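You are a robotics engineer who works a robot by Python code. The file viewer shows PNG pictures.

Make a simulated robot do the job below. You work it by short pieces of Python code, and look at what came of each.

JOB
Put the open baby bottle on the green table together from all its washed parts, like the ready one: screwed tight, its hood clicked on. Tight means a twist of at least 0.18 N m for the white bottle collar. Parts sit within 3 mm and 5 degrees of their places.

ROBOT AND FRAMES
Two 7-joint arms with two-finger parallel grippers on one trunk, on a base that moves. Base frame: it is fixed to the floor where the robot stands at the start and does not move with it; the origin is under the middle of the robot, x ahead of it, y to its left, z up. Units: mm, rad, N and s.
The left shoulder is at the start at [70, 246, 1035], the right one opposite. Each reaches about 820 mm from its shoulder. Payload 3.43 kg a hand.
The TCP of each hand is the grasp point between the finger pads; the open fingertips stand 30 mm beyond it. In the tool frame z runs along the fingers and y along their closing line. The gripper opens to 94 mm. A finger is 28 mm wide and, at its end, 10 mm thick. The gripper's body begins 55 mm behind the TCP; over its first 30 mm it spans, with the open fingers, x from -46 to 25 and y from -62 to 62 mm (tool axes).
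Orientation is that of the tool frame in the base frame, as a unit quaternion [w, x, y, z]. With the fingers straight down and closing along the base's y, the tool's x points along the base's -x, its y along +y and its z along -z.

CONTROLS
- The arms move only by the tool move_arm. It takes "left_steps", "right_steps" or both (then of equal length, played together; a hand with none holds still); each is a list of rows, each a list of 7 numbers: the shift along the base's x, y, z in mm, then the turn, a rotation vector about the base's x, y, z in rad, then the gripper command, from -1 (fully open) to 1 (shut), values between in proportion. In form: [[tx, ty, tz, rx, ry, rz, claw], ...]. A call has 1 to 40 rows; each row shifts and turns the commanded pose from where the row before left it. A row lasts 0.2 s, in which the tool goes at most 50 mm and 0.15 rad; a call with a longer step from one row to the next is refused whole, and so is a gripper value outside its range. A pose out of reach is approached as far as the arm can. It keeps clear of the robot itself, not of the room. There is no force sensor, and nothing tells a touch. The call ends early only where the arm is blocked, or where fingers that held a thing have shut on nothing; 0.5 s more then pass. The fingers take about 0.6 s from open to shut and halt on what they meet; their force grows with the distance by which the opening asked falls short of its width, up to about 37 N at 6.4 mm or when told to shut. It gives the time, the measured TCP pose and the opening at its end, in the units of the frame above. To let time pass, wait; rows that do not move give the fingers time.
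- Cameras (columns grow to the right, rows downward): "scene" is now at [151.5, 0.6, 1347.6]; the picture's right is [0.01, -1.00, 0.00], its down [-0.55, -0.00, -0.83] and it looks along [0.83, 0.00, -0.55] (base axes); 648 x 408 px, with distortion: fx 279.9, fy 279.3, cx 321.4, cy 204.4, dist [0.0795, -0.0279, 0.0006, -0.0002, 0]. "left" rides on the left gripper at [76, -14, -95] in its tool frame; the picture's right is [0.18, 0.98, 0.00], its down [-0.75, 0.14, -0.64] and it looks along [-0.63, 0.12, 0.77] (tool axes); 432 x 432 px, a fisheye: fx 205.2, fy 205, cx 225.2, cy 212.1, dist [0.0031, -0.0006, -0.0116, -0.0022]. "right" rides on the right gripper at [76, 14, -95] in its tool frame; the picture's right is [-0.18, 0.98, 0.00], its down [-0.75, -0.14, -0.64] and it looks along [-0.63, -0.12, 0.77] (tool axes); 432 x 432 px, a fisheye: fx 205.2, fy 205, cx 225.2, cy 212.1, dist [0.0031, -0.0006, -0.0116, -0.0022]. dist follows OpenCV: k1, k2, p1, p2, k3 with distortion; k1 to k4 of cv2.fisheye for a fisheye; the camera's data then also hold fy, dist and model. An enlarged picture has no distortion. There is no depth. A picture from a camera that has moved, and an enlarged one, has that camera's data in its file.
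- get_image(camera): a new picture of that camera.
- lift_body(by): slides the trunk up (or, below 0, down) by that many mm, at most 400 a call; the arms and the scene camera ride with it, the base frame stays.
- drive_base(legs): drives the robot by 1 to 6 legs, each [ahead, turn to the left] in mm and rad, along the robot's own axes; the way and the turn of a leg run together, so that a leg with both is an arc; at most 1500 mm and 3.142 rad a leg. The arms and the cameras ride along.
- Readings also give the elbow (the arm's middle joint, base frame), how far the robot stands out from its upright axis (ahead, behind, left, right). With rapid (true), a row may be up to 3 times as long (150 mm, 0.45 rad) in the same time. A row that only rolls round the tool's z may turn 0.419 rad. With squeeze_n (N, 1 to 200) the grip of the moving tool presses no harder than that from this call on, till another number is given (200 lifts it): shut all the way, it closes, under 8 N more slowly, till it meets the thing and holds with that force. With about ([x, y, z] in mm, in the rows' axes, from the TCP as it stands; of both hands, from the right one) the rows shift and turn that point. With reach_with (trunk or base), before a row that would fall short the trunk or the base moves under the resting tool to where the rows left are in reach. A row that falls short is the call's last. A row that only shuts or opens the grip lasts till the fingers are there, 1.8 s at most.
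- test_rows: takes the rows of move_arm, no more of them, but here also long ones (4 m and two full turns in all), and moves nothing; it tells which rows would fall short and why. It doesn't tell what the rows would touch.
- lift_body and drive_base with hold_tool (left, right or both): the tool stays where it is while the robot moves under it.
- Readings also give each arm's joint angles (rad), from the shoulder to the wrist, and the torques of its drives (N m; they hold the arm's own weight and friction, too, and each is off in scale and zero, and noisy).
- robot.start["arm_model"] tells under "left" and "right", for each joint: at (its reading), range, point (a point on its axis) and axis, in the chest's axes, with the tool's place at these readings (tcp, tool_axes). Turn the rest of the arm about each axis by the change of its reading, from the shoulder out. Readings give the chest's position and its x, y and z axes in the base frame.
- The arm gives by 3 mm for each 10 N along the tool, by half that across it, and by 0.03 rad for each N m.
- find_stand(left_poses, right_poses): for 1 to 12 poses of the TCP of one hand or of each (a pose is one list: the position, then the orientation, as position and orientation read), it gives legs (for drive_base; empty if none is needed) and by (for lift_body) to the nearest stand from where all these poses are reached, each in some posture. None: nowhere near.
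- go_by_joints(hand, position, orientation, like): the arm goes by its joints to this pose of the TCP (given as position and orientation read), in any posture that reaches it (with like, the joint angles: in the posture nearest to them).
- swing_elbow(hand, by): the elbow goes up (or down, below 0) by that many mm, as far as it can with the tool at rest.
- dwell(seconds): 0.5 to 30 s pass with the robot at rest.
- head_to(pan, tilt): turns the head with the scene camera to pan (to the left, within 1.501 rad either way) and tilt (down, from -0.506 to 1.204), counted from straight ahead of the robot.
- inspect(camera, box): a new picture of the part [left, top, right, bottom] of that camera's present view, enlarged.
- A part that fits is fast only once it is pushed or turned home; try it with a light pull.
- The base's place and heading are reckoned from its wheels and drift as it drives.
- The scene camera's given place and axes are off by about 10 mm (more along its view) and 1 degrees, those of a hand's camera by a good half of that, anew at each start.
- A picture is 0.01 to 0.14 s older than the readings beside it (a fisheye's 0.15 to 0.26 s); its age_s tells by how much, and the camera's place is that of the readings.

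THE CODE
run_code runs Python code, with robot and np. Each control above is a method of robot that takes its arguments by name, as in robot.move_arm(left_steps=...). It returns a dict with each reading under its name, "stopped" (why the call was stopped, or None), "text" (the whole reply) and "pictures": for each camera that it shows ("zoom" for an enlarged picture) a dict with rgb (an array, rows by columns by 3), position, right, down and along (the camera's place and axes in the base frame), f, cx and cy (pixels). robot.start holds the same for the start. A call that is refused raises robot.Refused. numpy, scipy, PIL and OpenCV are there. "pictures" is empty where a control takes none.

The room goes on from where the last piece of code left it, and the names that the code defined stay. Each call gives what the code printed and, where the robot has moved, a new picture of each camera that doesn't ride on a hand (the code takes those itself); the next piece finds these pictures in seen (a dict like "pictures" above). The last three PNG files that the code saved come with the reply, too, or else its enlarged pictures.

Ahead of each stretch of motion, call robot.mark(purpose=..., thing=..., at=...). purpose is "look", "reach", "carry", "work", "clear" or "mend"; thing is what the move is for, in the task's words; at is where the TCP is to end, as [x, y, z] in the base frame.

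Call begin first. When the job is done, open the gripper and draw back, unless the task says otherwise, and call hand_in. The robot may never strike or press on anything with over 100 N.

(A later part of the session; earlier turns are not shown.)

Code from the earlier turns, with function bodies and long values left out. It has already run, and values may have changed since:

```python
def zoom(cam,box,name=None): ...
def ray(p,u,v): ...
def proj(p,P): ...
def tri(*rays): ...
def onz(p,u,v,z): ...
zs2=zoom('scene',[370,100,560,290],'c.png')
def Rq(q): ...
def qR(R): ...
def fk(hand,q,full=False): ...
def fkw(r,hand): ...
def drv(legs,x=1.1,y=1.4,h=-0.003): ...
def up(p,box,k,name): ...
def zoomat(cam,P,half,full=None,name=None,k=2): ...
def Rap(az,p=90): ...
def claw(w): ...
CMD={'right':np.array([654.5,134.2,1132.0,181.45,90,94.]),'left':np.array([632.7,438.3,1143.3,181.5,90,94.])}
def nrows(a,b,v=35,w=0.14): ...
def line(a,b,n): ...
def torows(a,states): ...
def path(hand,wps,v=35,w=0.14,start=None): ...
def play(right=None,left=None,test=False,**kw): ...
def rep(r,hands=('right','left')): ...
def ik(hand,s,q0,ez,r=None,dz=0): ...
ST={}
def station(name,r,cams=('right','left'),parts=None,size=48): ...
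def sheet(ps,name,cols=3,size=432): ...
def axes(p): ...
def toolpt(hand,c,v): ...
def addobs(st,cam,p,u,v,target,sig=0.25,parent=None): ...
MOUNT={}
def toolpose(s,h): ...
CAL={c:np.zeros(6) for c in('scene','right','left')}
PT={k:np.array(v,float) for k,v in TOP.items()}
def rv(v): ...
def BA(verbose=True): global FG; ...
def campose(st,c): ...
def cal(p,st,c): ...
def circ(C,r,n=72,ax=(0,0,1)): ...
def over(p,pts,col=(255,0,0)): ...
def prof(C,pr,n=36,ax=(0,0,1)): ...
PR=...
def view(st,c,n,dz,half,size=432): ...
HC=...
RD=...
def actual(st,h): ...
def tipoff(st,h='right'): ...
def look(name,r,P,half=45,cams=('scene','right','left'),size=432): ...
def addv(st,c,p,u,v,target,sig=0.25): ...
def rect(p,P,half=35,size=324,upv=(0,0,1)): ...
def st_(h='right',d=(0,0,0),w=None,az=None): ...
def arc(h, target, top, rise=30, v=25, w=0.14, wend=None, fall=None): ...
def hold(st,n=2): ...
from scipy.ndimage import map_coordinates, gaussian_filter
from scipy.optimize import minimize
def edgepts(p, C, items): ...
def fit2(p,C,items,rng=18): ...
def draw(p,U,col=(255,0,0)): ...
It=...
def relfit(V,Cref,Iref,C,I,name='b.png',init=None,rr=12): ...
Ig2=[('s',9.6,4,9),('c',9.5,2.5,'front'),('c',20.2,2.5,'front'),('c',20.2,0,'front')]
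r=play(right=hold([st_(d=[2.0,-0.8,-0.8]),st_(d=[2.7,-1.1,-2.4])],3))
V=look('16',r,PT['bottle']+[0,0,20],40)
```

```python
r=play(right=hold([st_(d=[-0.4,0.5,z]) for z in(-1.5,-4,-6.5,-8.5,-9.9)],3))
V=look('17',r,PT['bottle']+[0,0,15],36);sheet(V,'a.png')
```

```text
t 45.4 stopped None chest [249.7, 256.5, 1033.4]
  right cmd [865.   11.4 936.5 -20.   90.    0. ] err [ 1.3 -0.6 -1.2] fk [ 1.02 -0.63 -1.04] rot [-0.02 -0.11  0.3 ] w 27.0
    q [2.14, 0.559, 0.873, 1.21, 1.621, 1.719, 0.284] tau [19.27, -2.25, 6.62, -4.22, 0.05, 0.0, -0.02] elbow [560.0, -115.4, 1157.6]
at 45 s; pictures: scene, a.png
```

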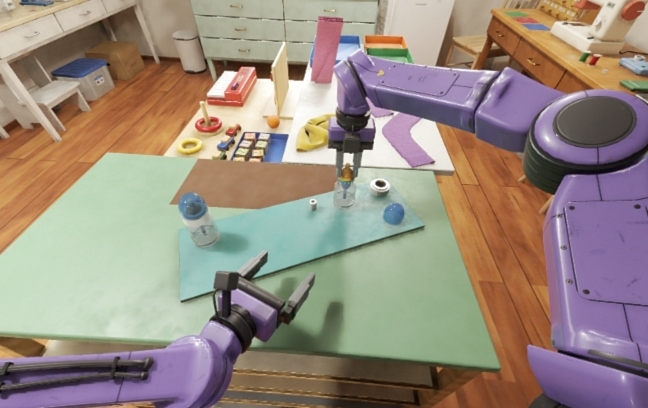

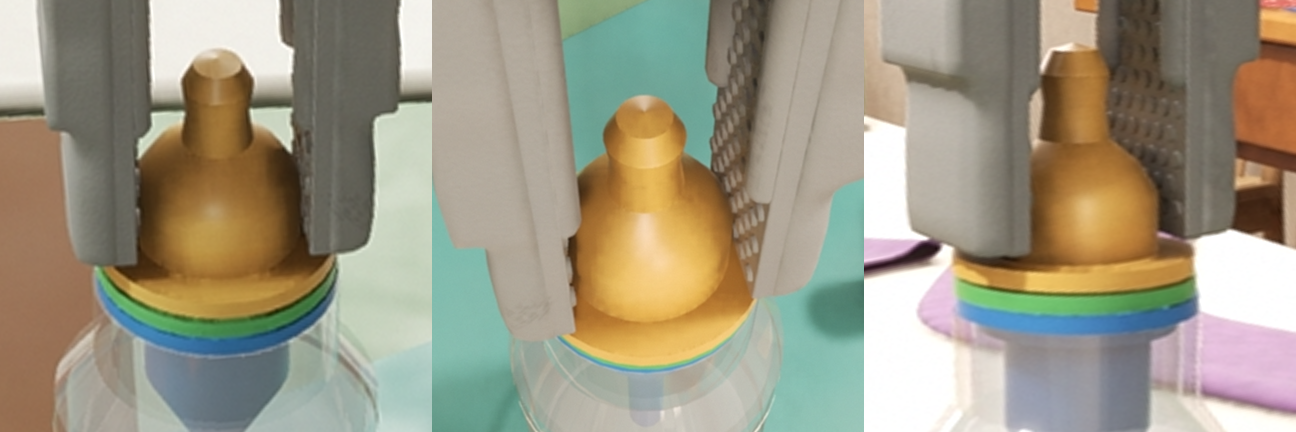

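```python
Pt,e=tri(ray(RD[0],665.5-432,517-432),ray(RD[1],1097-864,522-432),ray(RD[2],232.5,946-864),ray(RD[4],1073-864,910-864));print('ready teat tip',Pt,e)
RDY=np.r_[Pt[:2],0]
PRr=[(25.7,881.6),(25.7,901),(21.2,906),(14.4,906),(24.6,923),(13,943)]
a=[over(rect(cal(ST[st][c]['ready'],st,c),RDY+[0,0,910],45,432),prof(RDY,PRr)) for st,c in [('1','scene'),('2','left'),('4','right')]]
def boxpts(c,R,h):
    out=[]
    for ax in range(3):
        for s1 in(-1,1):
            for s2 in(-1,1):
                v=np.zeros((9,3));v[:,ax]=np.linspace(-1,1,9);v[:,(ax+1)%3]=s1;v[:,(ax+2)%3]=s2;out.append(c+(v*h)@R.T)
    return np.vstack(out)
def handpts(h,P,R):
    m=MOUNT[h];L=[boxpts(m[0]-m[1][:,2]*14,m[1],np.array([14,14,14])),boxpts(np.array([-30,0,-80]),np.eye(3),np.array([16,17,25]))]
    return [P+x@R.T for x in L]
lz=zoomat('scene',toolpt('left',CMD['left'],[20,0,-90]),80)
b=[over(rect(cal(lz,'17','scene'),toolpt('left',CMD['left'],[20,0,-90]),95,432),handpts('left',*toolpose(ST['17'],'left')))]
lz2=zoomat('left',toolpt('right',CMD['right'],[20,0,-80]),60)
b.append(over(rect(cal(lz2,'17','left'),toolpt('right',CMD['right'],[20,0,-80]),110,432),handpts('right',*toolpose(ST['17'],'right'))))
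def cal0(p):
    R=axes(p);q=dict(p);q['position']=p['position']+R@CAL['scene'][:3];R=R@rv(CAL['scene'][3:]);q.update(right=R[:,0],down=R[:,1],along=R[:,2]);return q
b.append(over(cal0(zs2),handpts('right',*fkw(robot.start,'right'))))
sheet(a+b,'a.png')
HP=tri(*[ray(HC[i],u,v) for i,(u,v) in enumerate([(224.5,280),(658-432,262),(1087-864,258),(227,725-432)])]);print('hood base',HP)
```

```text
ready teat tip [844.15 354.35 936.68] [0.8484532202905718, 0.3569975908585355, 0.5808608734947394, 0.7973331003894083]
hood base (array([779.58, -86.5 , 810.42]), [0.721457183200368, 0.9518500561966461, 0.760155675226434, 0.6696089588498111])
at 45 s; pictures: a.png
```

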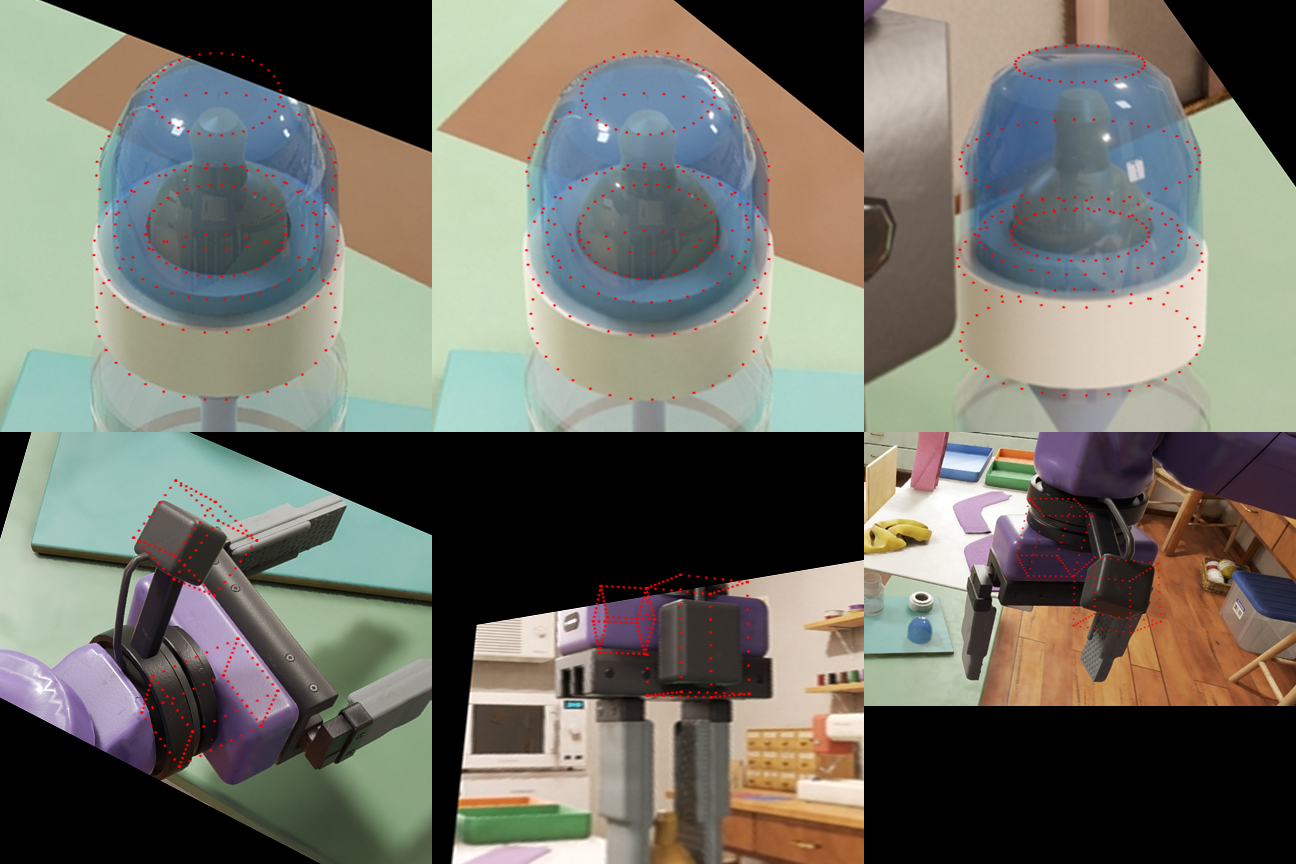

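```python
B=np.array([863.0,12.0])
Lg=np.r_[np.r_[B,846]-Rap(325,14).apply([0,0,15]),325,14,74]
Lp=Lg.copy();Lp[:3]+=-38*np.array([np.cos(np.radians(35)),-np.sin(np.radians(35)),0])+[0,0,9]
print(Lg,Lp)
Tc=np.r_[PT['collar'][:2]-[0.5,0],846.3]
sv=CMD['right'].copy()
p0=[st_(w=46),st_(d=[0,0,10],w=50),st_(d=[0,0,30],w=56)]
CMD['right']=p0[-1].copy();p1=arc('right',[*Tc,65,90,68],sv[2]+50,rise=12,v=24,fall=85);CMD['right']=sv
print(np.array(p1))
pl=line(CMD['left'],Lp,len(p1))
print(play(right=p0+p1,left=[CMD['left']]*3+pl,test=True))
ks=[np.array(x,float) for x in [[*Tc[:2],990,65,90,51],[*B,990,150,90,51],[*B,918,150,90,51],[*B,918,50,90,51],[*B,918,-60,90,51],[*B,918,-168,90,51]]]
print(play(right=p0+p1+ks,left=[CMD['left']]*3+pl+[Lg],test=True))
```

```text
[851.08  20.35 849.63 325.    14.    74.  ] [819.95  42.14 858.63 325.    14.    74.  ]
[[865.    11.4  978.1  -20.    90.    56.  ]
 [866.32   2.65 986.5  -13.22  90.    56.96]
 [867.84  -7.37 986.5   -5.47  90.    58.05]
 [869.35 -17.39 986.5    2.29  90.    59.15]
 [870.87 -27.41 986.5   10.05  90.    60.24]
 [872.38 -37.43 986.5   17.81  90.    61.34]
 [873.89 -47.45 986.4   25.56  90.    62.43]
 [875.41 -57.47 985.46  33.32  90.    63.53]
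 [876.92 -67.49 983.08  41.08  90.    64.62]
 [878.44 -77.51 978.42  48.83  90.    65.72]
 [879.95 -87.53 969.48  56.59  90.    66.81]
 [881.28 -96.31 950.58  63.39  90.    67.77]
 [881.59 -98.39 927.53  65.    90.    68.  ]
 [881.59 -98.39 904.32  65.    90.    68.  ]
 [881.59 -98.39 881.11  65.    90.    68.  ]
 [881.59 -98.39 857.9   65.    90.    68.  ]
 [881.59 -98.39 846.3   65.    90.    68.  ]]
every row is in reach
every row is in reach
at 45 s; pictures: scene
```

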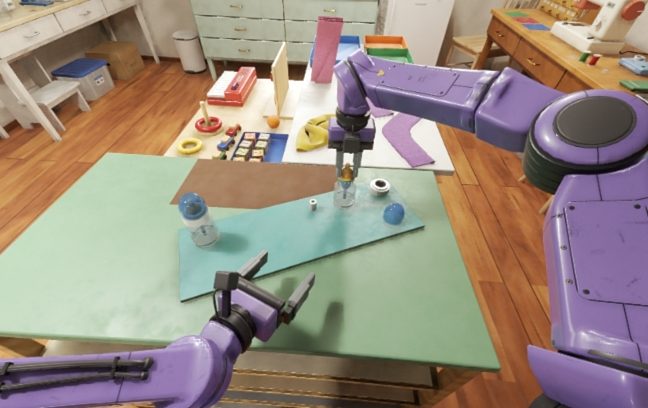

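```python
Lp[2]+=3
robot.mark(purpose='clear',thing='teat',at=p0[-1][:3].tolist())
r=play(right=p0)
robot.mark(purpose='reach',thing='white bottle collar (right hand) and baby bottle (left hand)',at=Tc.tolist())
r=play(right=hold(p1,3),left=line(CMD['left'],Lp,len(p1)))
V=look('18',r,PT['collar']+[0,0,-8],45)
W=look('18',r,np.r_[B,875],75)
sheet([over(p,prof(PT['collar'],PR['collar'])) for p in V]+[over(p,prof(PT['bottle'],PR['bottle'])) for p in W],'a.png');print(tipoff('18'),tipoff('18','left'))
```

```text
t 46.8 stopped None chest [249.9, 256.5, 1033.4]
  right cmd [865.   11.4 966.5 -20.   90.   56. ] err [ 1.2 -0.9 -0.3] fk [ 0.42 -1.88 -1.35] rot [-0.02 -0.11  0.3 ] w 56.0
    q [2.185, 0.543, 0.869, 1.176, 1.621, 1.791, 0.232] tau [18.63, -2.46, 6.09, -4.43, 0.03, 0.02, -0.04] elbow [552.9, -109.0, 1165.6]
t 50.9 stopped None chest [249.7, 256.5, 1033.4]
  right cmd [881.59 -98.39 846.3   65.    90.    68.  ] err [ 0.01 -0.81 -1.7 ] fk [-0.16 -0.13 -2.78] rot [ 0.12 -0.19  0.09] w 66.1
    q [1.951, 0.7, 0.852, 1.082, 1.595, 1.571, -1.363] tau [19.75, -2.19, 5.81, -3.14, 0.05, -0.06, -0.01] elbow [559.0, -151.8, 1103.7]
  left cmd [819.95  42.14 861.63 325.    14.    74.  ] err [ 1.95 -0.24 -2.23] fk [ 1.46 -1.04 -2.15] rot [ 0.12  0.11 -0.09] w 75.0
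    q [1.473, -0.075, 1.304, 1.37, -0.208, 0.93, 1.466] tau [20.84, -0.62, 6.59, 0.26, -0.77, -0.14, -0.06] elbow [597.3, 458.1, 995.9]
[ 0.69 -0.35 -2.06] [ 1.6  -0.35 -2.33]
at 51 s; pictures: scene, a.png
```

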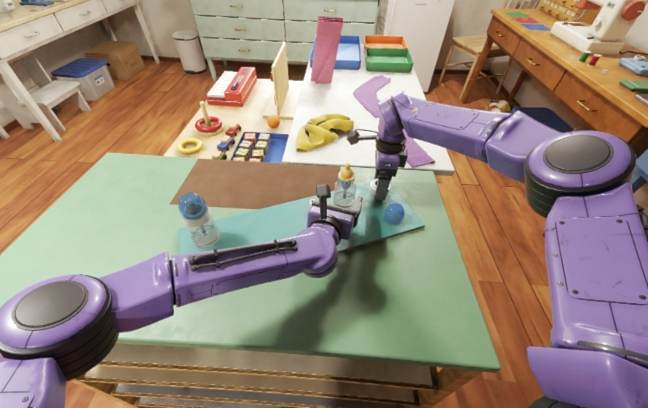

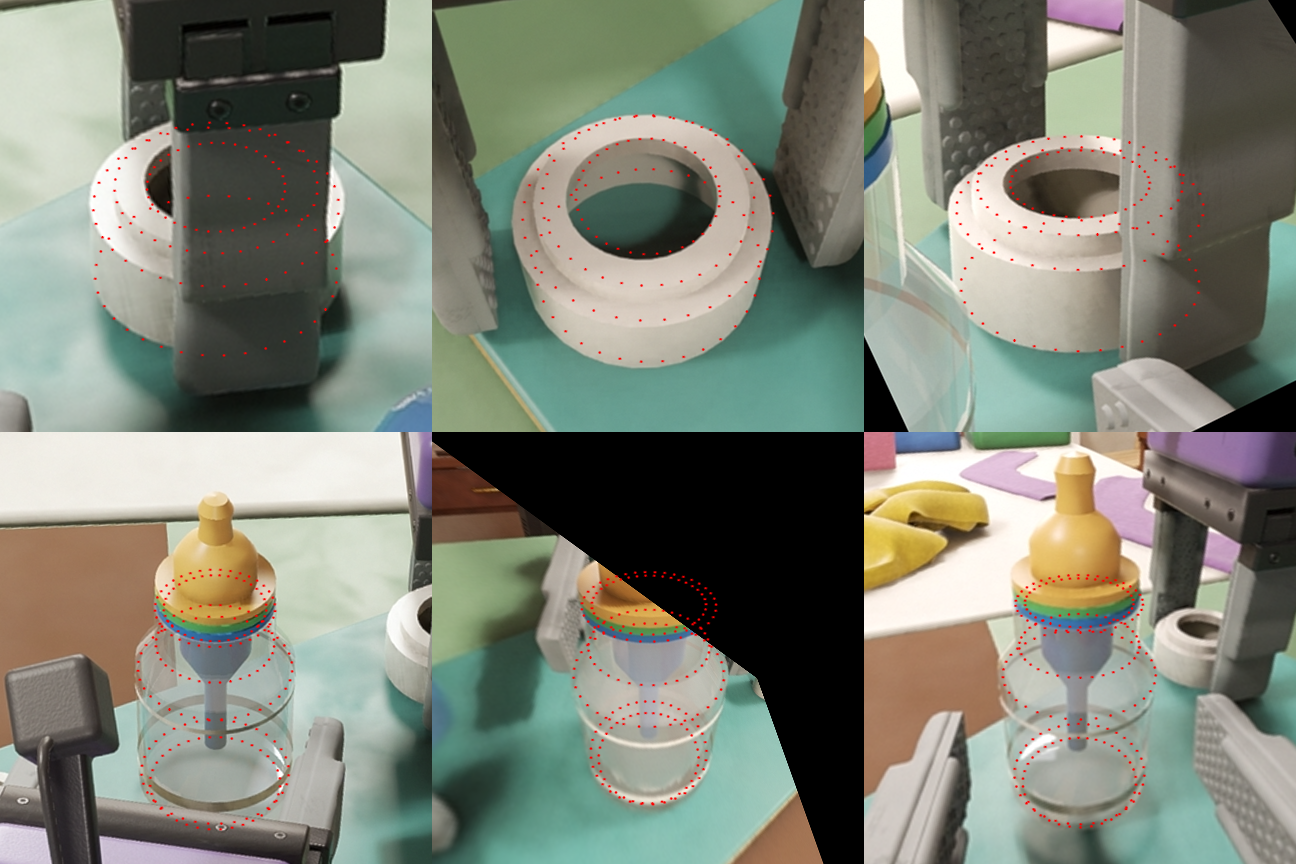

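```python
Ic=[('c',14.4,0,'all'),('c',21.2,0,'all'),('c',25.7,-5,'front'),('s',25.7,-6,-23),('c',25.7,-24.2,'front')]
Ib=[('c',20.2,5,'all'),('c',20.2,2.5,'front'),('c',20.2,0,'front'),('c',20.2,-2.5,'front'),('s',12.1,-10,-20),('s',27.2,-31,-75)]
out=[]
for p,c in zip(V,('scene','right','left')):
    d,U=fit2(p,PT['collar'],Ic,10);out.append(draw(p,U));print(d);addv('18',c,p,*(proj(p,PT['collar'])[0]+d),'collar')
for p,c in zip(W,('scene','right','left')):
    d,U=fit2(p,PT['v2'],Ib,5);out.append(draw(p,U));print(d);addv('18',c,p,*(proj(p,PT['v2'])[0]+d),'v2',.4)
sheet(out,'a.png');BA(False)
P,R=actual('18','right');print('collar in right tool',R.T@(PT['collar']-P),PT['collar'],tipoff('18'))
P,R=actual('18','left');print('bottle in left tool',R.T@(np.r_[PT['v2'][:2],846]-P),PT['v2'],PT['bottle'],tipoff('18','left'))
```

```text
[-2.4 -5.8]
[-5.4  6. ]
[-6.6 -0.2]
[ 0.6 -4.6]
[0.2 0.6]
[-4.8 -1. ]
collar in right tool [ 0.82  0.79 11.45] [882.84 -98.42 833.11] [ 0.24 -0.41 -1.75]
bottle in left tool [-0.26  0.04 53.12] [863.11  11.64 896.38] [863.34  12.48 893.43] [ 1.04 -0.94 -2.43]
at 51 s; pictures: a.png
```

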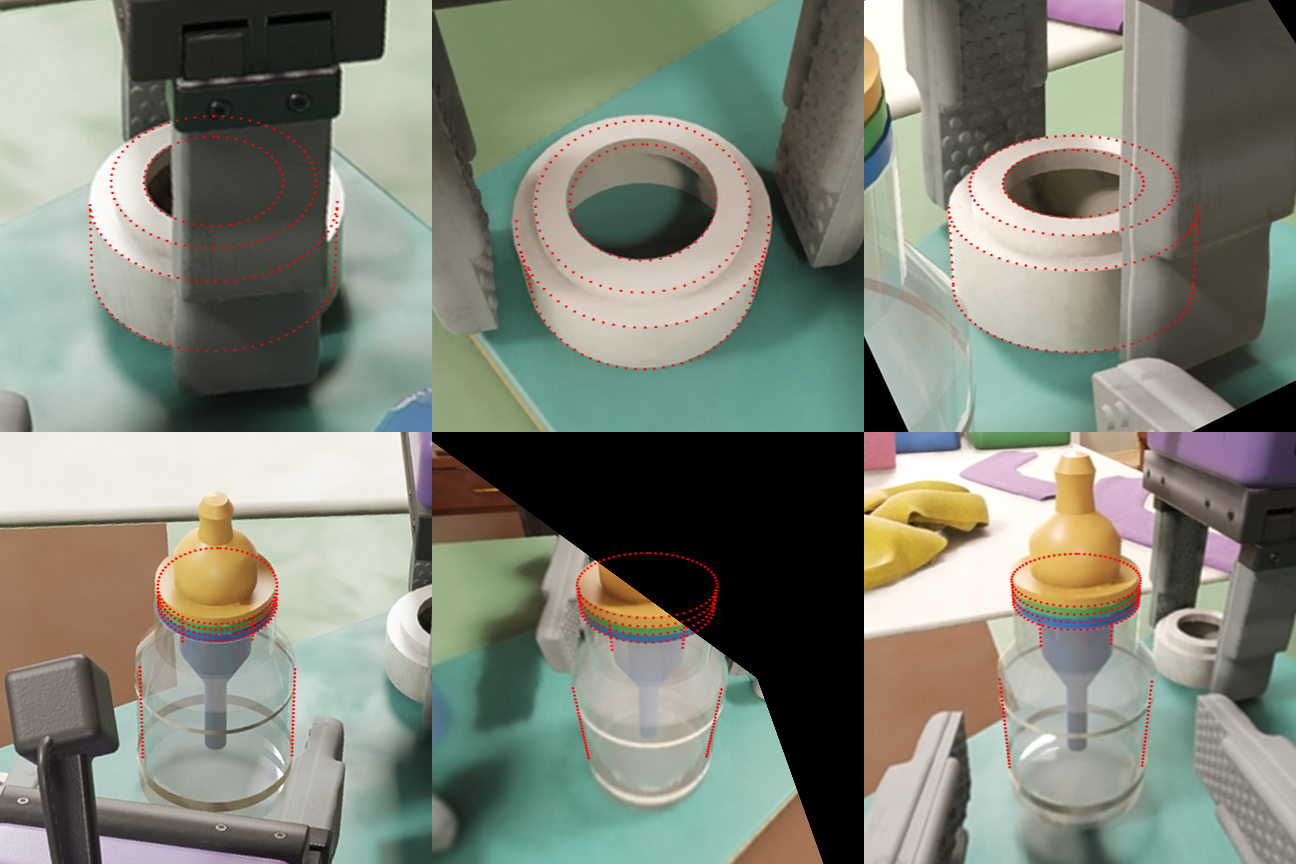

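```python
Lg2=Lg.copy();Lg2[:3]+=[-0.9,0.9,2.6]
robot.mark(purpose='reach',thing='baby bottle (left hand) and white bottle collar (right hand)',at=Lg2[:3].tolist())
pl=line(CMD['left'],Lg2,4);pl=hold(pl,1);e=pl[-1].copy();e[5]=0
r=play(left=pl+[e],right=[st_()]*5+[st_(w=0)],squeeze_n=7.5)
V=look('19',r,PT['collar']+[0,0,-8],45)
W=look('19',r,np.r_[B,875],75)
sheet([over(p,prof(PT['collar'],PR['collar'])) for p in V]+[over(p,prof(PT['bottle'],PR['bottle'])) for p in W],'a.png');print(tipoff('19'),tipoff('19','left'))
```

```text
t 54.8 stopped None chest [249.6, 256.7, 1033.4]
  right cmd [881.59 -98.39 846.3   65.    90.     0.  ] err [-0.29 -1.21 -0.9 ] fk [-0.54 -0.94 -2.42] rot [ 0.16 -0.04  0.09] w 52.1
    q [1.951, 0.702, 0.852, 1.08, 1.597, 1.573, -1.365] tau [19.37, -2.05, 6.21, -3.1, 0.01, -0.05, -0.1] elbow [559.0, -151.8, 1103.7]
  left cmd [850.18  21.25 852.23 325.    14.     0.  ] err [ 2.02 -1.35 -0.83] fk [ 0.95 -0.8  -2.12] rot [0.11 0.01 0.08] w 55.4
    q [1.424, -0.185, 1.318, 1.134, -0.173, 0.794, 1.478] tau [18.43, -2.97, 5.14, 0.35, -0.44, -0.38, -0.05] elbow [591.9, 430.8, 986.0]
[-0.38 -0.74 -1.46] [ 1.51 -0.68 -1.39]
at 55 s; pictures: scene, a.png
```

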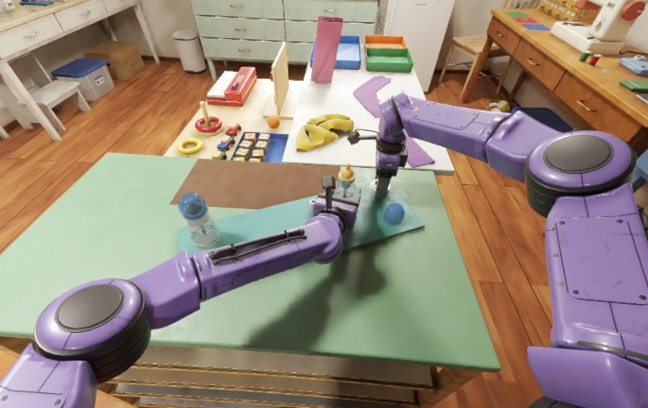

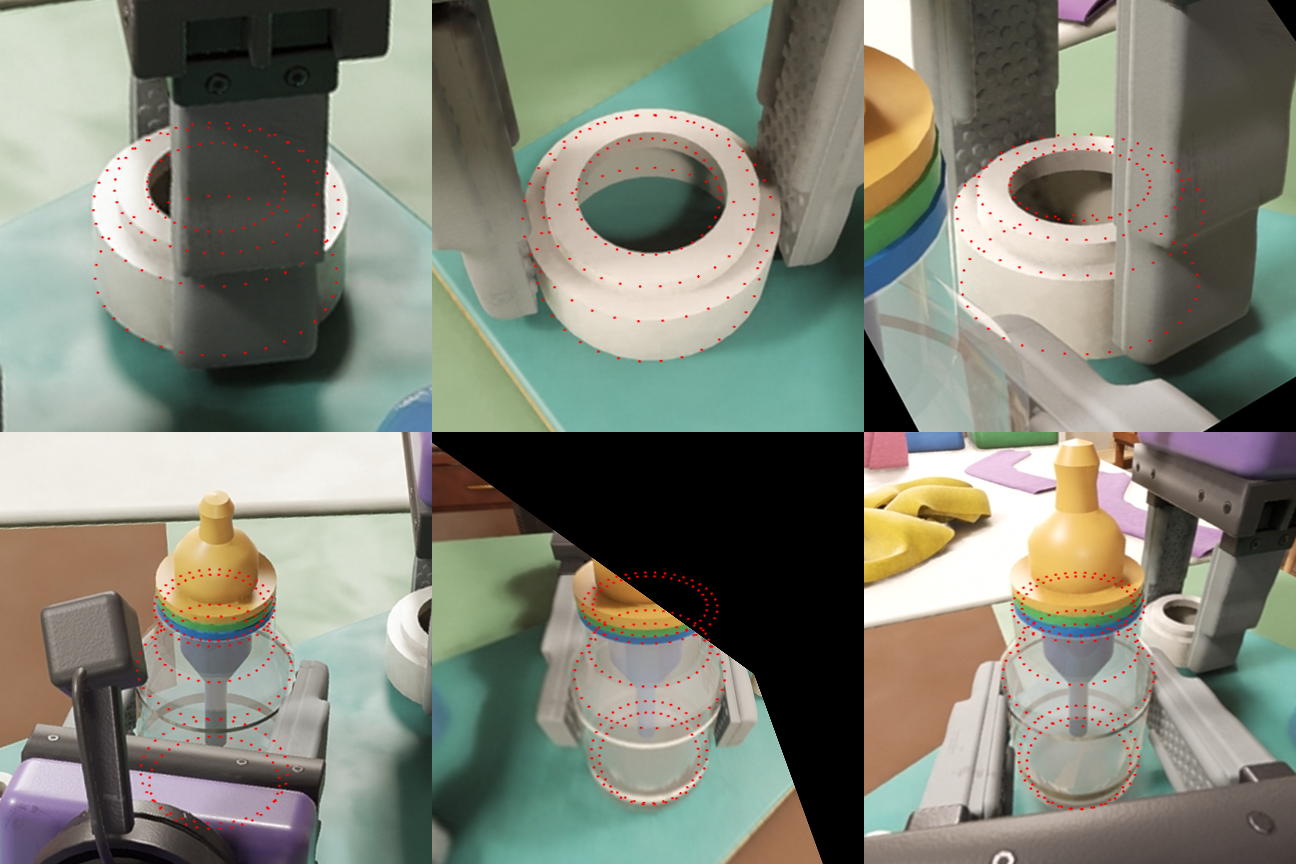

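```python
r=play(left=[st_('left')],squeeze_n=32)
tgt=np.array([863.2,12.4,943.0,150,90,0])
t2=tgt.copy();t2[3]=65
pp=arc('right',t2,992,rise=118,v=24,fall=36)
n=len(pp)
for i,s in enumerate(pp): s[3]=65+85*np.clip((i-0.)/(n-3),0,1)
print(np.array(pp)[:,:4]);tt=play(right=pp,test=True);print(tt)
if tt.startswith('every'):
    robot.mark(purpose='carry',thing='white bottle collar',at=[863.2,12.4,924])
    r=play(right=hold(pp,3),squeeze_n=16)
    V=look('20',r,np.r_[B,908],42)
    sheet(V+[over(p,prof(np.r_[B,833.2+96.7],PR['collar'])+prof(PT['v2'],PR['vent'][:1])) for p in V],'a.png');rep(r,['left'])
```

```text
t 55.4 stopped None chest [249.5, 256.8, 1033.4]
  left cmd [850.18  21.25 852.23 325.    14.     0.  ] err [ 1.92 -1.55 -0.83] fk [ 1.37 -0.45 -1.73] rot [0.25 0.14 0.15] w 55.2
    q [1.424, -0.185, 1.318, 1.133, -0.175, 0.794, 1.478] tau [18.81, -3.02, 5.17, 0.89, -0.33, -0.36, -0.06] elbow [591.9, 430.8, 986.0]
[[881.59 -98.39 857.52  65.  ]
 [881.59 -98.39 879.95  72.73]
 [881.59 -98.39 902.39  80.45]
 [881.59 -98.39 924.82  88.18]
 [881.59 -98.39 947.26  95.91]
 [881.54 -98.1  969.68 103.64]
 [879.76 -87.37 988.3  111.36]
 [876.19 -65.83 992.   119.09]
 [872.51 -43.69 992.   126.82]
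 [868.84 -21.56 992.   134.55]
 [865.16   0.57 991.97 142.27]
 [863.2   12.4  976.65 150.  ]
 [863.2   12.4  954.22 150.  ]
 [863.2   12.4  943.   150.  ]]
every row is in reach
t 58.9 stopped None chest [249.5, 256.6, 1033.4]
  right cmd [863.2  12.4 943.  150.   90.    0. ] err [-1.9 -0.7 -0.3] fk [-2.1  -1.07 -0.18] rot [ 0.27 -0.31  0.2 ] w 51.7
    q [2.142, 0.588, 0.913, 1.237, 1.581, 1.745, -2.672] tau [18.82, -1.87, 6.89, -4.05, 0.1, 0.05, -0.09] elbow [552.4, -121.8, 1157.3]
t 58.9 stopped None chest [249.5, 256.6, 1033.4]
  left cmd [850.18  21.25 852.23 325.    14.     0.  ] err [ 1.82 -1.85 -0.83] fk [ 1.07 -0.87 -2.35] rot [0.11 0.01 0.08] w 55.2
    q [1.422, -0.185, 1.319, 1.133, -0.176, 0.794, 1.48] tau [18.64, -1.76, 4.75, 0.44, -0.24, 0.0, -0.1] elbow [591.9, 430.8, 986.0]
at 59 s; pictures: scene, a.png
```

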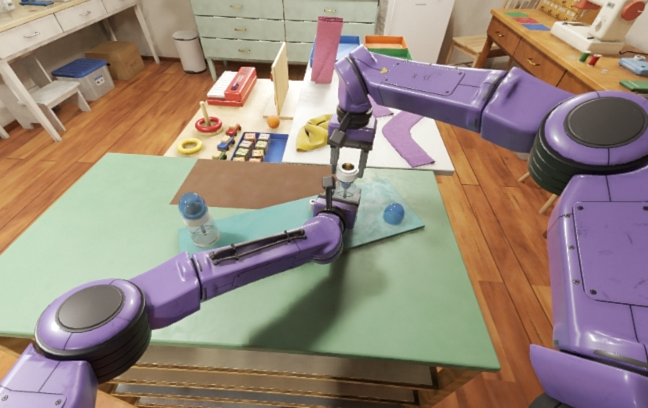

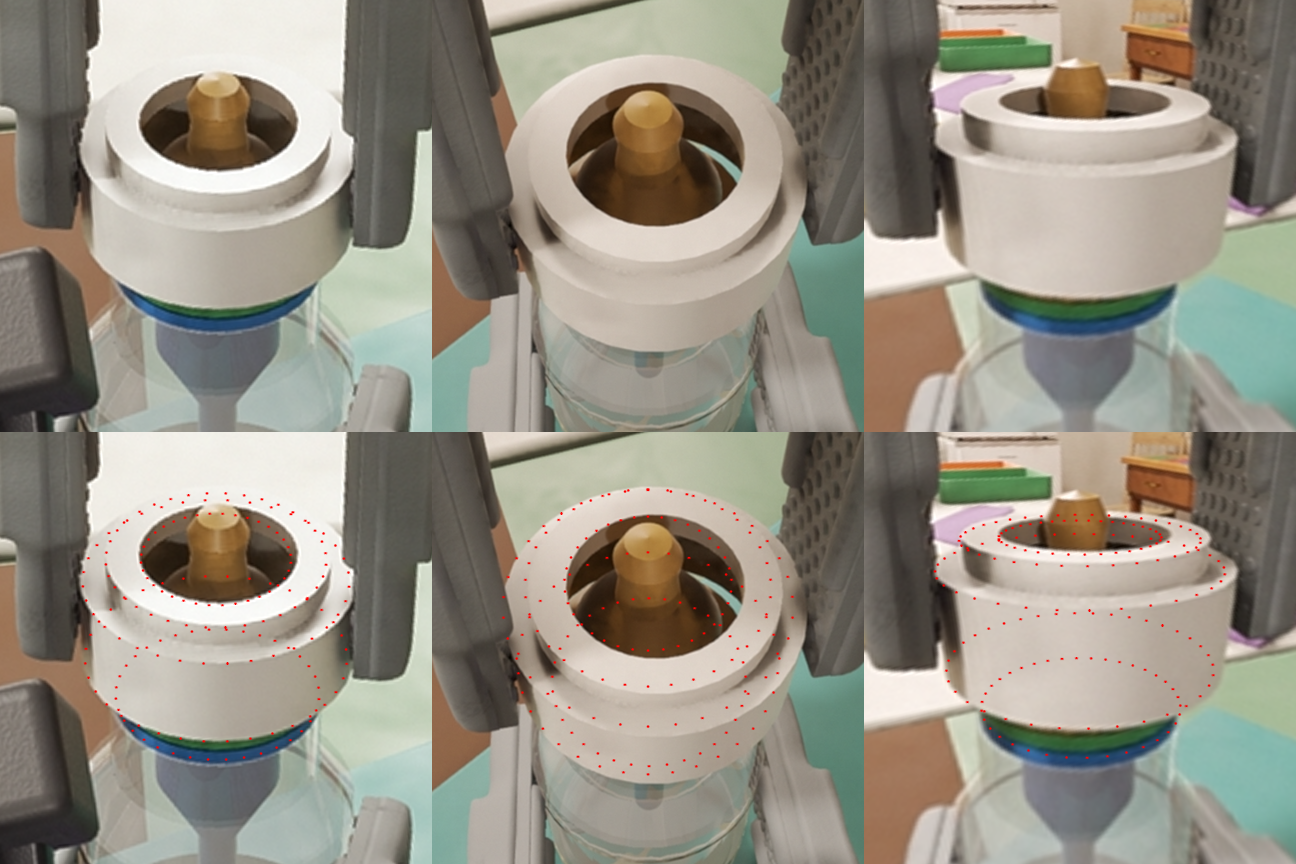

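```python
def fit3(V,C0,items,name=None,rng=4):
    G=[(gaussian_filter(p['rgb'].astype(float),(1.5,1.5,0),order=(0,1,0)),gaussian_filter(p['rgb'].astype(float),(1.5,1.5,0),order=(1,0,0))) for p in V]
    C=np.array(C0,float)
    for it in range(3):
        rr=[];out=[]
        for p in V:
            d,U=fit2(p,C,items,14 if it==0 else 6);rr.append(ray(p,*(proj(p,C)[0]+d)));out.append(draw(p,U))
        C,e=tri(*rr)
    if name: sheet(out,name)
    return C,np.array(e)
Ic=[('c',14.7,0,'all'),('c',21.5,0,'all'),('c',26.3,-5,'front'),('s',26.3,-6,-23),('c',26.3,-24.2,'front')]
Cc,e=fit3(V,[861.5,11.8,930],Ic[:2],'b.png');print(Cc,e)
Cc2,e=fit3(V,[861.5,11.8,930],Ic,'c.png');print(Cc2,e)
Tt=tri(ray(V[0],218,81),ray(V[1],648-432,104.5),ray(V[2],1076-864,59.5));print(Tt,Cc-Tt[0])
sheet([rect(p,Tt[0],12,432) for p in V],'a.png')
P,R=actual('20','right');print(R.T@(Cc-P))
```

```text
[861.73  11.88 931.07] [0.71 0.5  0.34]
[861.58  11.99 931.13] [0.69 0.51 0.34]
(array([866.18,   9.76, 937.07]), [0.6118337217736302, 0.518984282615326, 0.2734480888991372]) [-4.45  2.12 -6.  ]
[-0.43  0.37 12.08]
at 59 s; pictures: b.png, c.png, a.png
```

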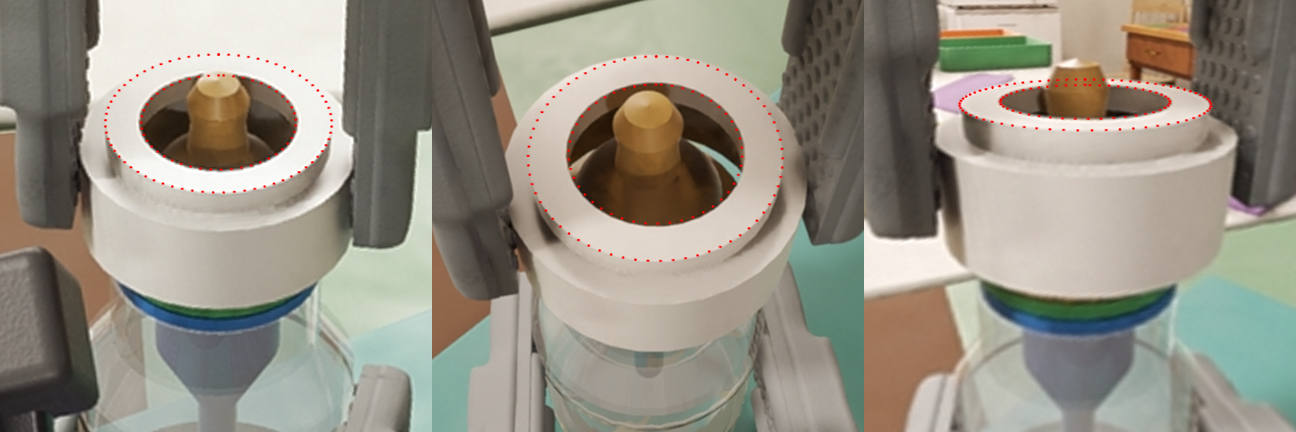

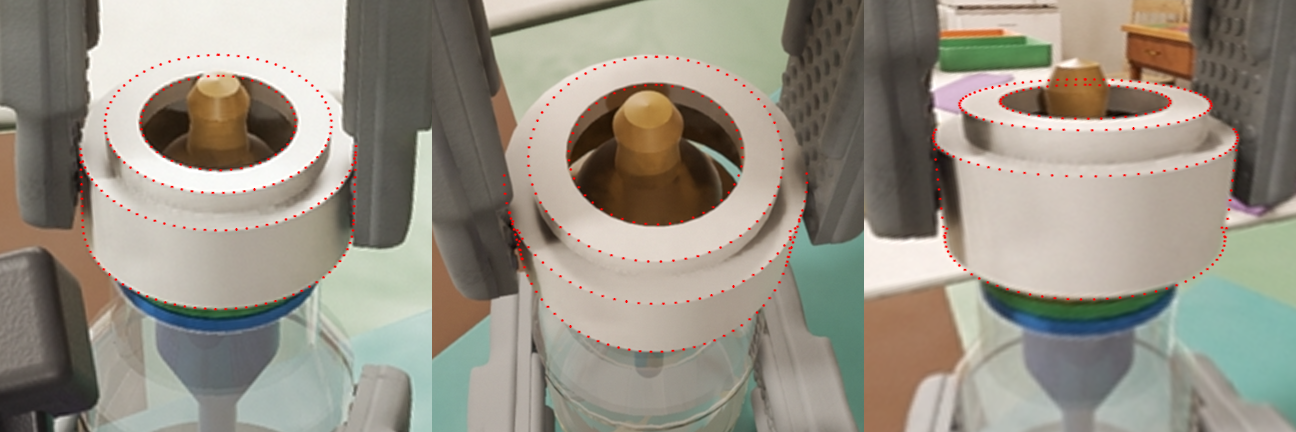

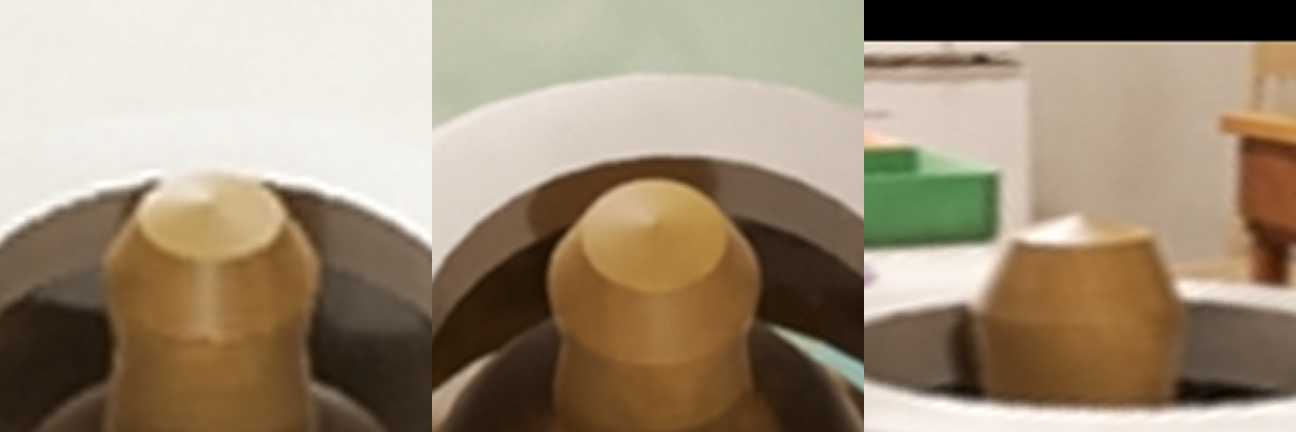

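```python
T3=[rect(p,Tt[0],12,432) for p in V]
Tt2=tri(ray(T3[0],212,201),ray(T3[1],654-432,222),ray(T3[2],1080-864,213));print(Tt2,Cc-Tt2[0])
If=[('c',20.3,2.5,'front'),('c',20.3,0,'front'),('c',20.3,-2.5,'front'),('s',12.1,-10,-20)]
out=[];rr=[]
for p,i0 in zip(V,[(0,-6),(0,0),(-3,-4)]):
    q=dict(p);q['cx']+=i0[0];q['cy']+=i0[1]
    d,U=fit2(q,PT['v2'],If,5);print(d+i0);out.append(draw(p,U));rr.append(ray(p,*(proj(p,PT['v2'])[0]+d+i0)))
for o,d in rr: print(o+d*(896.3-o[2])/d[2])
o,d=ray(T3[0],212,201);print('tip scene at z',o+d*(935.8-o[2])/d[2])
X=[rect(cal(ST[k]['scene']['z'],k,'scene'),np.r_[B,905],42,432) for k in('18','19','20')]
Y=[rect(cal(ST[k]['left']['z'],'20','left'),np.r_[B,905],42,432) for k in('19','20')]
sheet(out+X+Y,'a.png')
```

```text
(array([865.89,   9.93, 937.52]), [0.667788475700544, 0.4978790996068344, 0.270765087652914]) [-4.16  1.95 -6.45]
[ 0.4 -7.6]
[-4.6 -6. ]
[-2.  -3.6]
[865.28  10.55 896.3 ]
[864.86  11.42 896.3 ]
[864.59  10.83 896.3 ]
tip scene at z [869.02   8.66 935.8 ]
at 59 s; pictures: a.png
```

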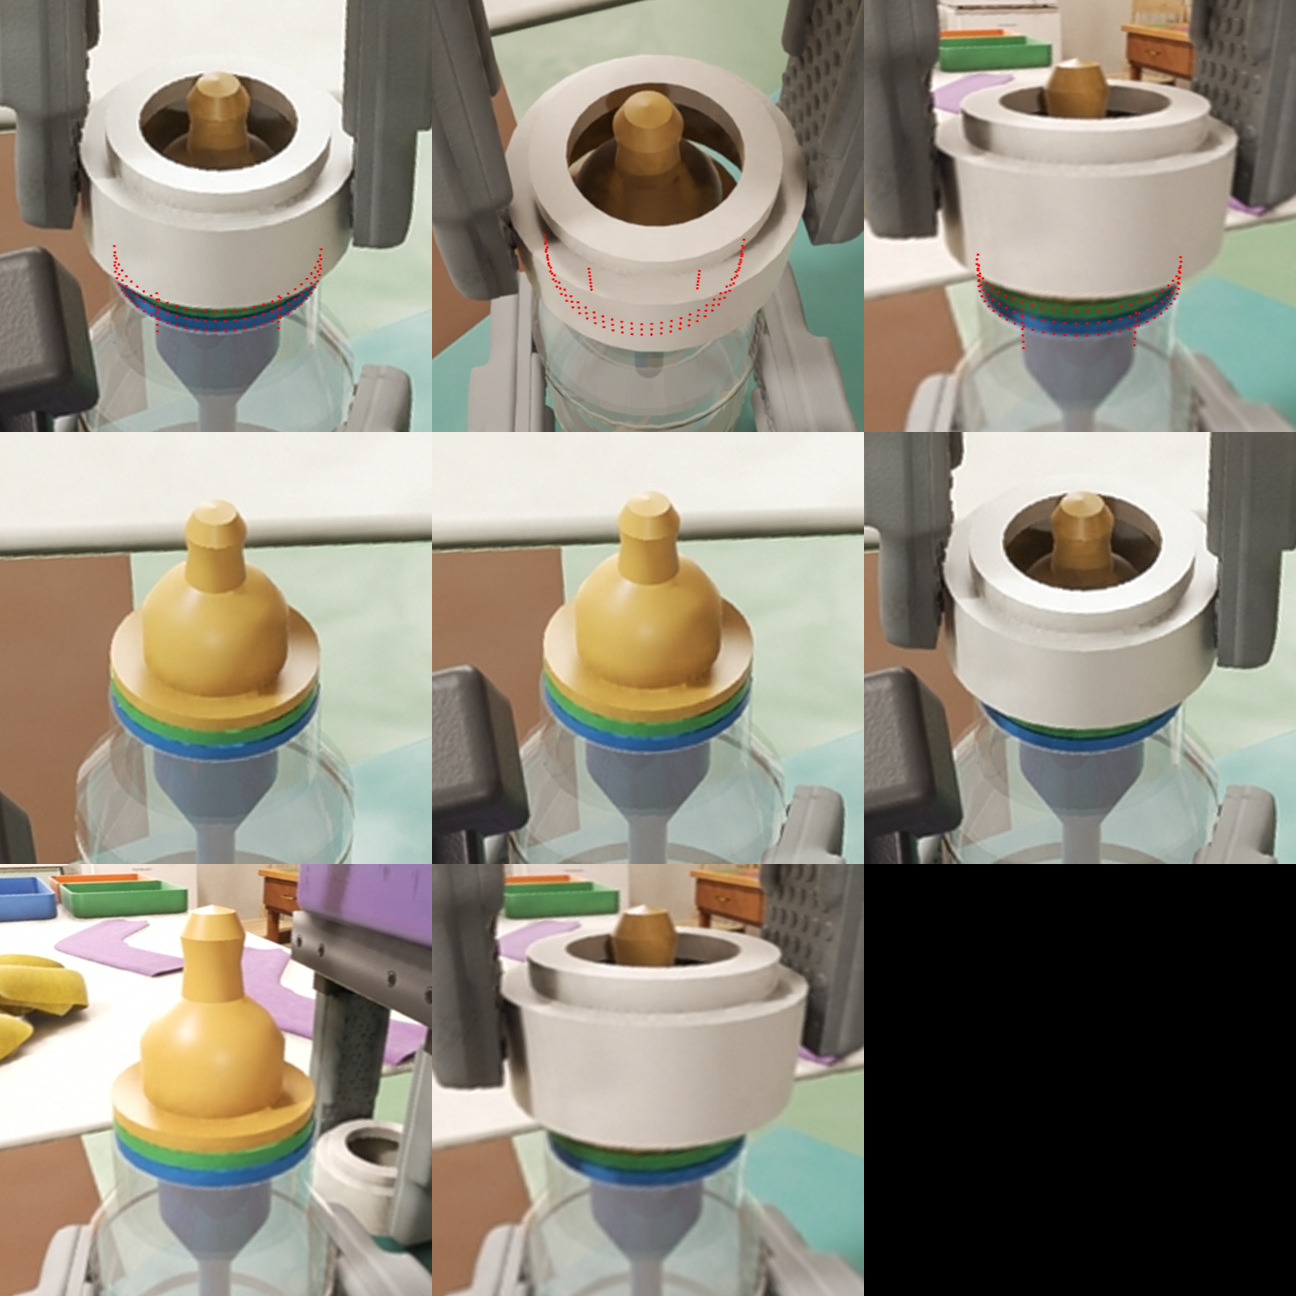

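```python
def tipfit(V,T0):
    # teat tip from its top cone and bulge
    It2=[('c',3.9,-1.2,'all'),('c',5.9,-5.3,'front')]
    Z=[rect(p,T0,12,216) for p in V]
    return fit3(Z,T0,It2,'c.png')
r=play(right=hold([st_(d=[2.2,-1.0,-1.2]),st_(d=[3.3,-1.5,-3])],3))
V=look('21',r,np.r_[B,915],36)
Cc,e=fit3(V,[865,10.4,928],Ic,'b.png');Tt,e2=tipfit(V,Tt2[0]);print(Cc,e,Tt,e2,Cc-Tt)
```

```text
t 60.0 stopped None chest [249.4, 256.5, 1033.4]
  right cmd [866.5  10.9 940.  150.   90.    0. ] err [-1.2  0.1 -1.2] fk [-1.16 -0.86 -0.37] rot [ 0.27 -0.31  0.2 ] w 51.7
    q [2.128, 0.578, 0.913, 1.213, 1.583, 1.742, -2.684] tau [19.03, -1.24, 6.48, -3.4, 0.07, 0.02, -0.09] elbow [554.7, -120.8, 1155.5]
[865.2   11.08 928.4 ] [0.76 0.55 0.36] [864.74  10.61 938.01] [0.81 0.67 0.37] [ 0.45  0.47 -9.6 ]
at 60 s; pictures: scene, b.png, c.png
```

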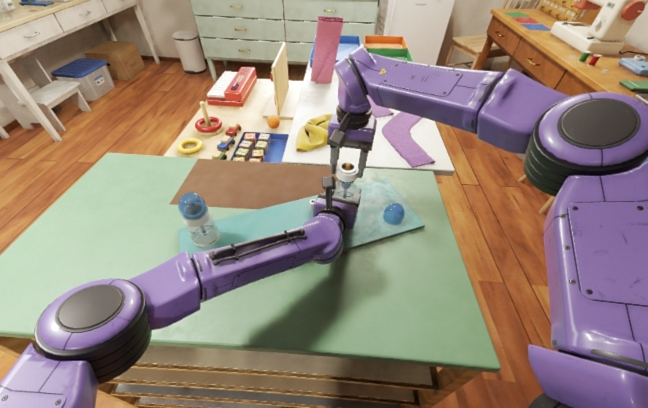

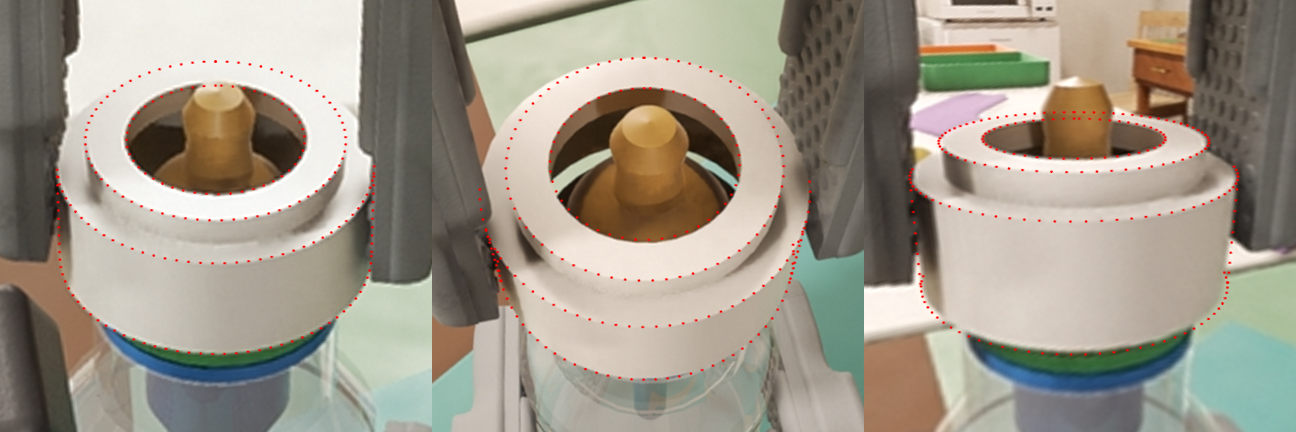

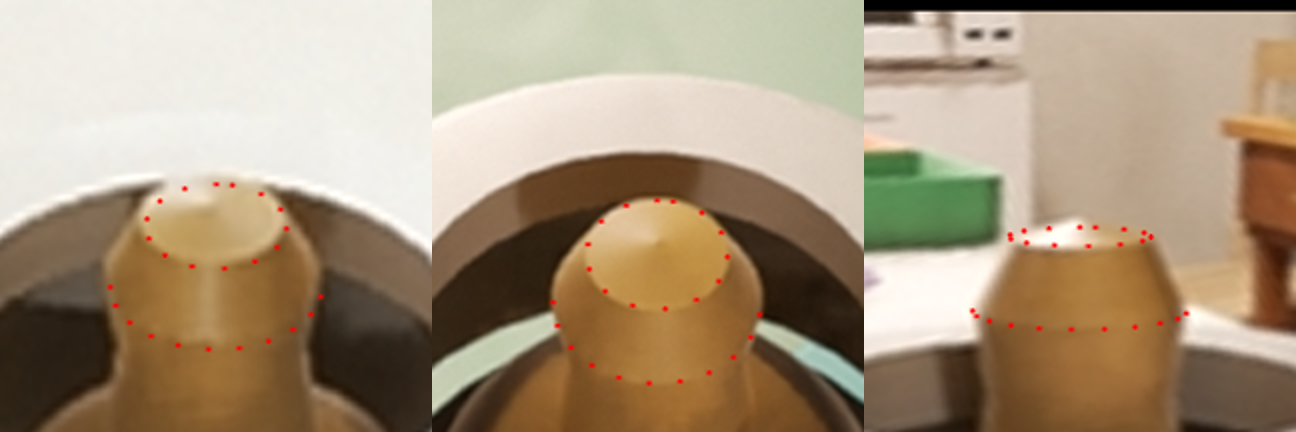

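```python
def collarcheck(name,r,zguess):
    global V,Cc,Tt
    V=look(name,r,np.r_[B,912],38)
    p=V[2];C0=np.r_[864.8,10.7,zguess]
    d,U=fit2(p,C0,[('c',21.5,0,'front'),('c',26.3,-5,'front'),('c',26.3,-24.2,'front')],25)
    def zat(p,uv):
        o,dd=ray(p,*uv);t=((C0[:2]-o[:2])@dd[:2])/(dd[:2]@dd[:2]);return (o+dd*t)
    C0=zat(p,proj(p,C0)[0]+d)
    d,U=fit2(p,C0,[('c',21.5,0,'front'),('c',26.3,-5,'front'),('c',26.3,-24.2,'front')],6)
    C0=zat(p,proj(p,C0)[0]+d);print('collar top (left cam)',C0)
    sheet([V[0],V[1],draw(p,U)],'a.png');return C0
r=play(right=hold([st_(d=[-0.6,-0.3,z]) for z in(-1.5,-4,-7,-10,-12.5,-15)],3))
collarcheck('22',r,913.4);rep(r,['left'])
```

```text
t 61.9 stopped None chest [248.8, 257.4, 1034.5]
  right cmd [865.9  10.6 925.  150.   90.    0. ] err [ 0.1 -0.2  3.4] fk [-0.66  0.81  3.13] rot [ 0.02 -0.36  0.2 ] w 52.1
    q [2.107, 0.585, 0.916, 1.227, 1.58, 1.71, -2.66] tau [15.65, -1.77, 5.04, -3.12, 0.04, -0.03, -0.01] elbow [557.4, -122.1, 1149.7]
collar top (left cam) [865.08  11.01 916.12]
t 61.9 stopped None chest [248.8, 257.4, 1034.5]
  left cmd [850.18  21.25 852.23 325.    14.     0.  ] err [ 1.52 -1.75 -0.93] fk [ 0.39 -0.71 -0.64] rot [0.13 0.01 0.24] w 55.2
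    q [1.422, -0.187, 1.318, 1.131, -0.18, 0.794, 1.482] tau [18.48, -1.57, 4.96, 0.51, -0.24, -0.11, -0.06] elbow [589.5, 430.8, 987.6]
at 62 s; pictures: scene, a.png
```

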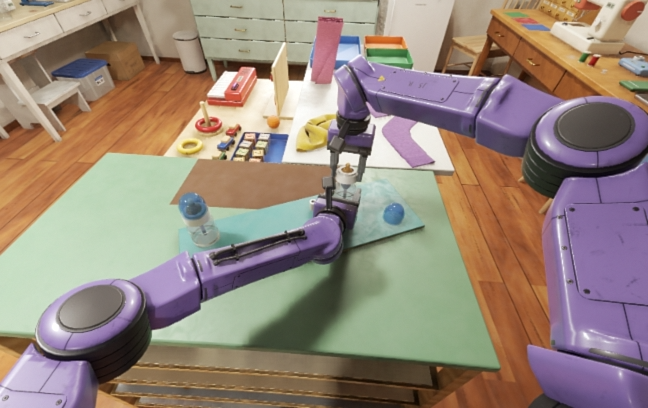

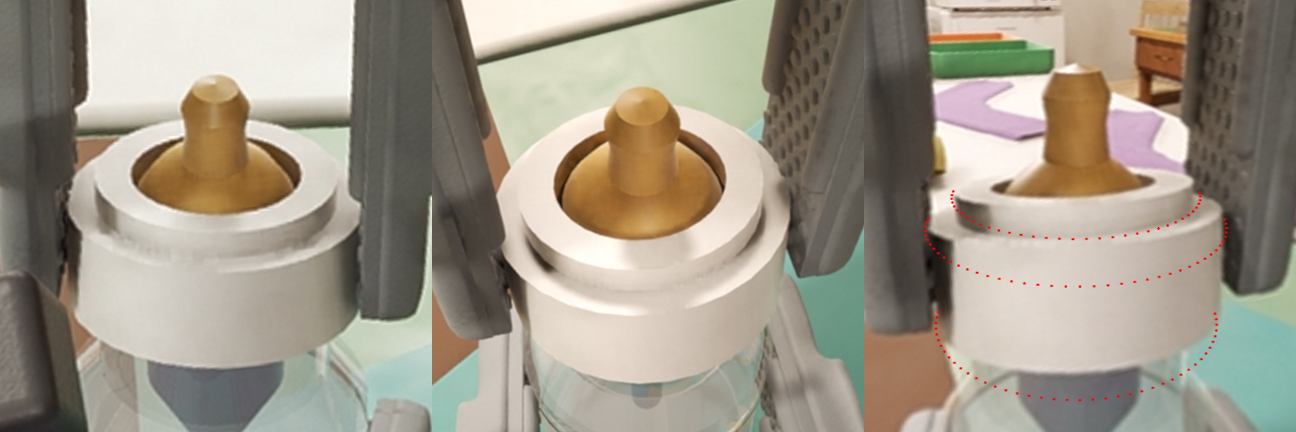

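```python
def edgepts3(p,C,items,tilt):
    R=rv([tilt[0],tilt[1],0]);q=dict(p);C=np.array(C,float)
    q['position']=C+R.T@(p['position']-C)
    for k in('right','down','along'): q[k]=R.T@p[k]
    return edgepts(q,C,items)
def fit5(V,x0,items,name='b.png',sig=(4,2.5,1.5)):
    x=np.array(x0,float)
    for s in sig:
        G=[(gaussian_filter(p['rgb'].astype(float),(s,s,0),order=(0,1,0)),gaussian_filter(p['rgb'].astype(float),(s,s,0),order=(1,0,0))) for p in V]
        def f(x):
            t=0
            for p,(gx,gy) in zip(V,G):
                U,N=edgepts3(p,x[:3],items,x[3:]);c=[U[:,1],U[:,0]]
                g=np.sqrt(sum((map_coordinates(gx[...,k],c,order=1)*N[:,0]+map_coordinates(gy[...,k],c,order=1)*N[:,1])**2 for k in range(3)))
                t-=np.log1p(g*s/3).mean()
            return t
        o=minimize(f,x,method='Nelder-Mead',options=dict(initial_simplex=x+np.vstack([np.zeros(5),np.diag([.6,.6,.6,1.5,1.5])]),xatol=.02,fatol=1e-4));x=o.x
    sheet([draw(p,edgepts3(p,x[:3],items,x[3:])[0]) for p in V],name);return x
def anchor(V,T):
    # shift each camera so that it sees the teat tip exactly at T
    It2=[('c',3.9,-1.2,'all'),('c',5.9,-5.3,'front')];out=[]
    for p in V:
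        z=rect(p,T,12,216);d,U=fit2(z,T,It2,16);o,dd=ray(z,*(proj(z,T)[0]+d));e=(T-o)-((T-o)@dd)*dd
        q=dict(p);q['position']=p['position']+e;out.append(q)
    return out
Tt,e2=tipfit(V,[865,10.5,937.5]);print(Tt,e2)
VA=anchor(V,Tt)
x=fit5(VA,[865,11,920,-2,1.5],Ic);print(x,x[:3]-Tt)
Z=look('22',r,np.r_[B,900],36,size=648);sheet([Z[0],Z[2]],'a.png',2,648)
```

```text
[865.9   10.51 938.14] [0.53 0.21 0.5 ]
[867.72   9.56 916.74   4.44   8.74] [  1.82  -0.95 -21.4 ]
at 62 s; pictures: c.png, b.png, a.png
```

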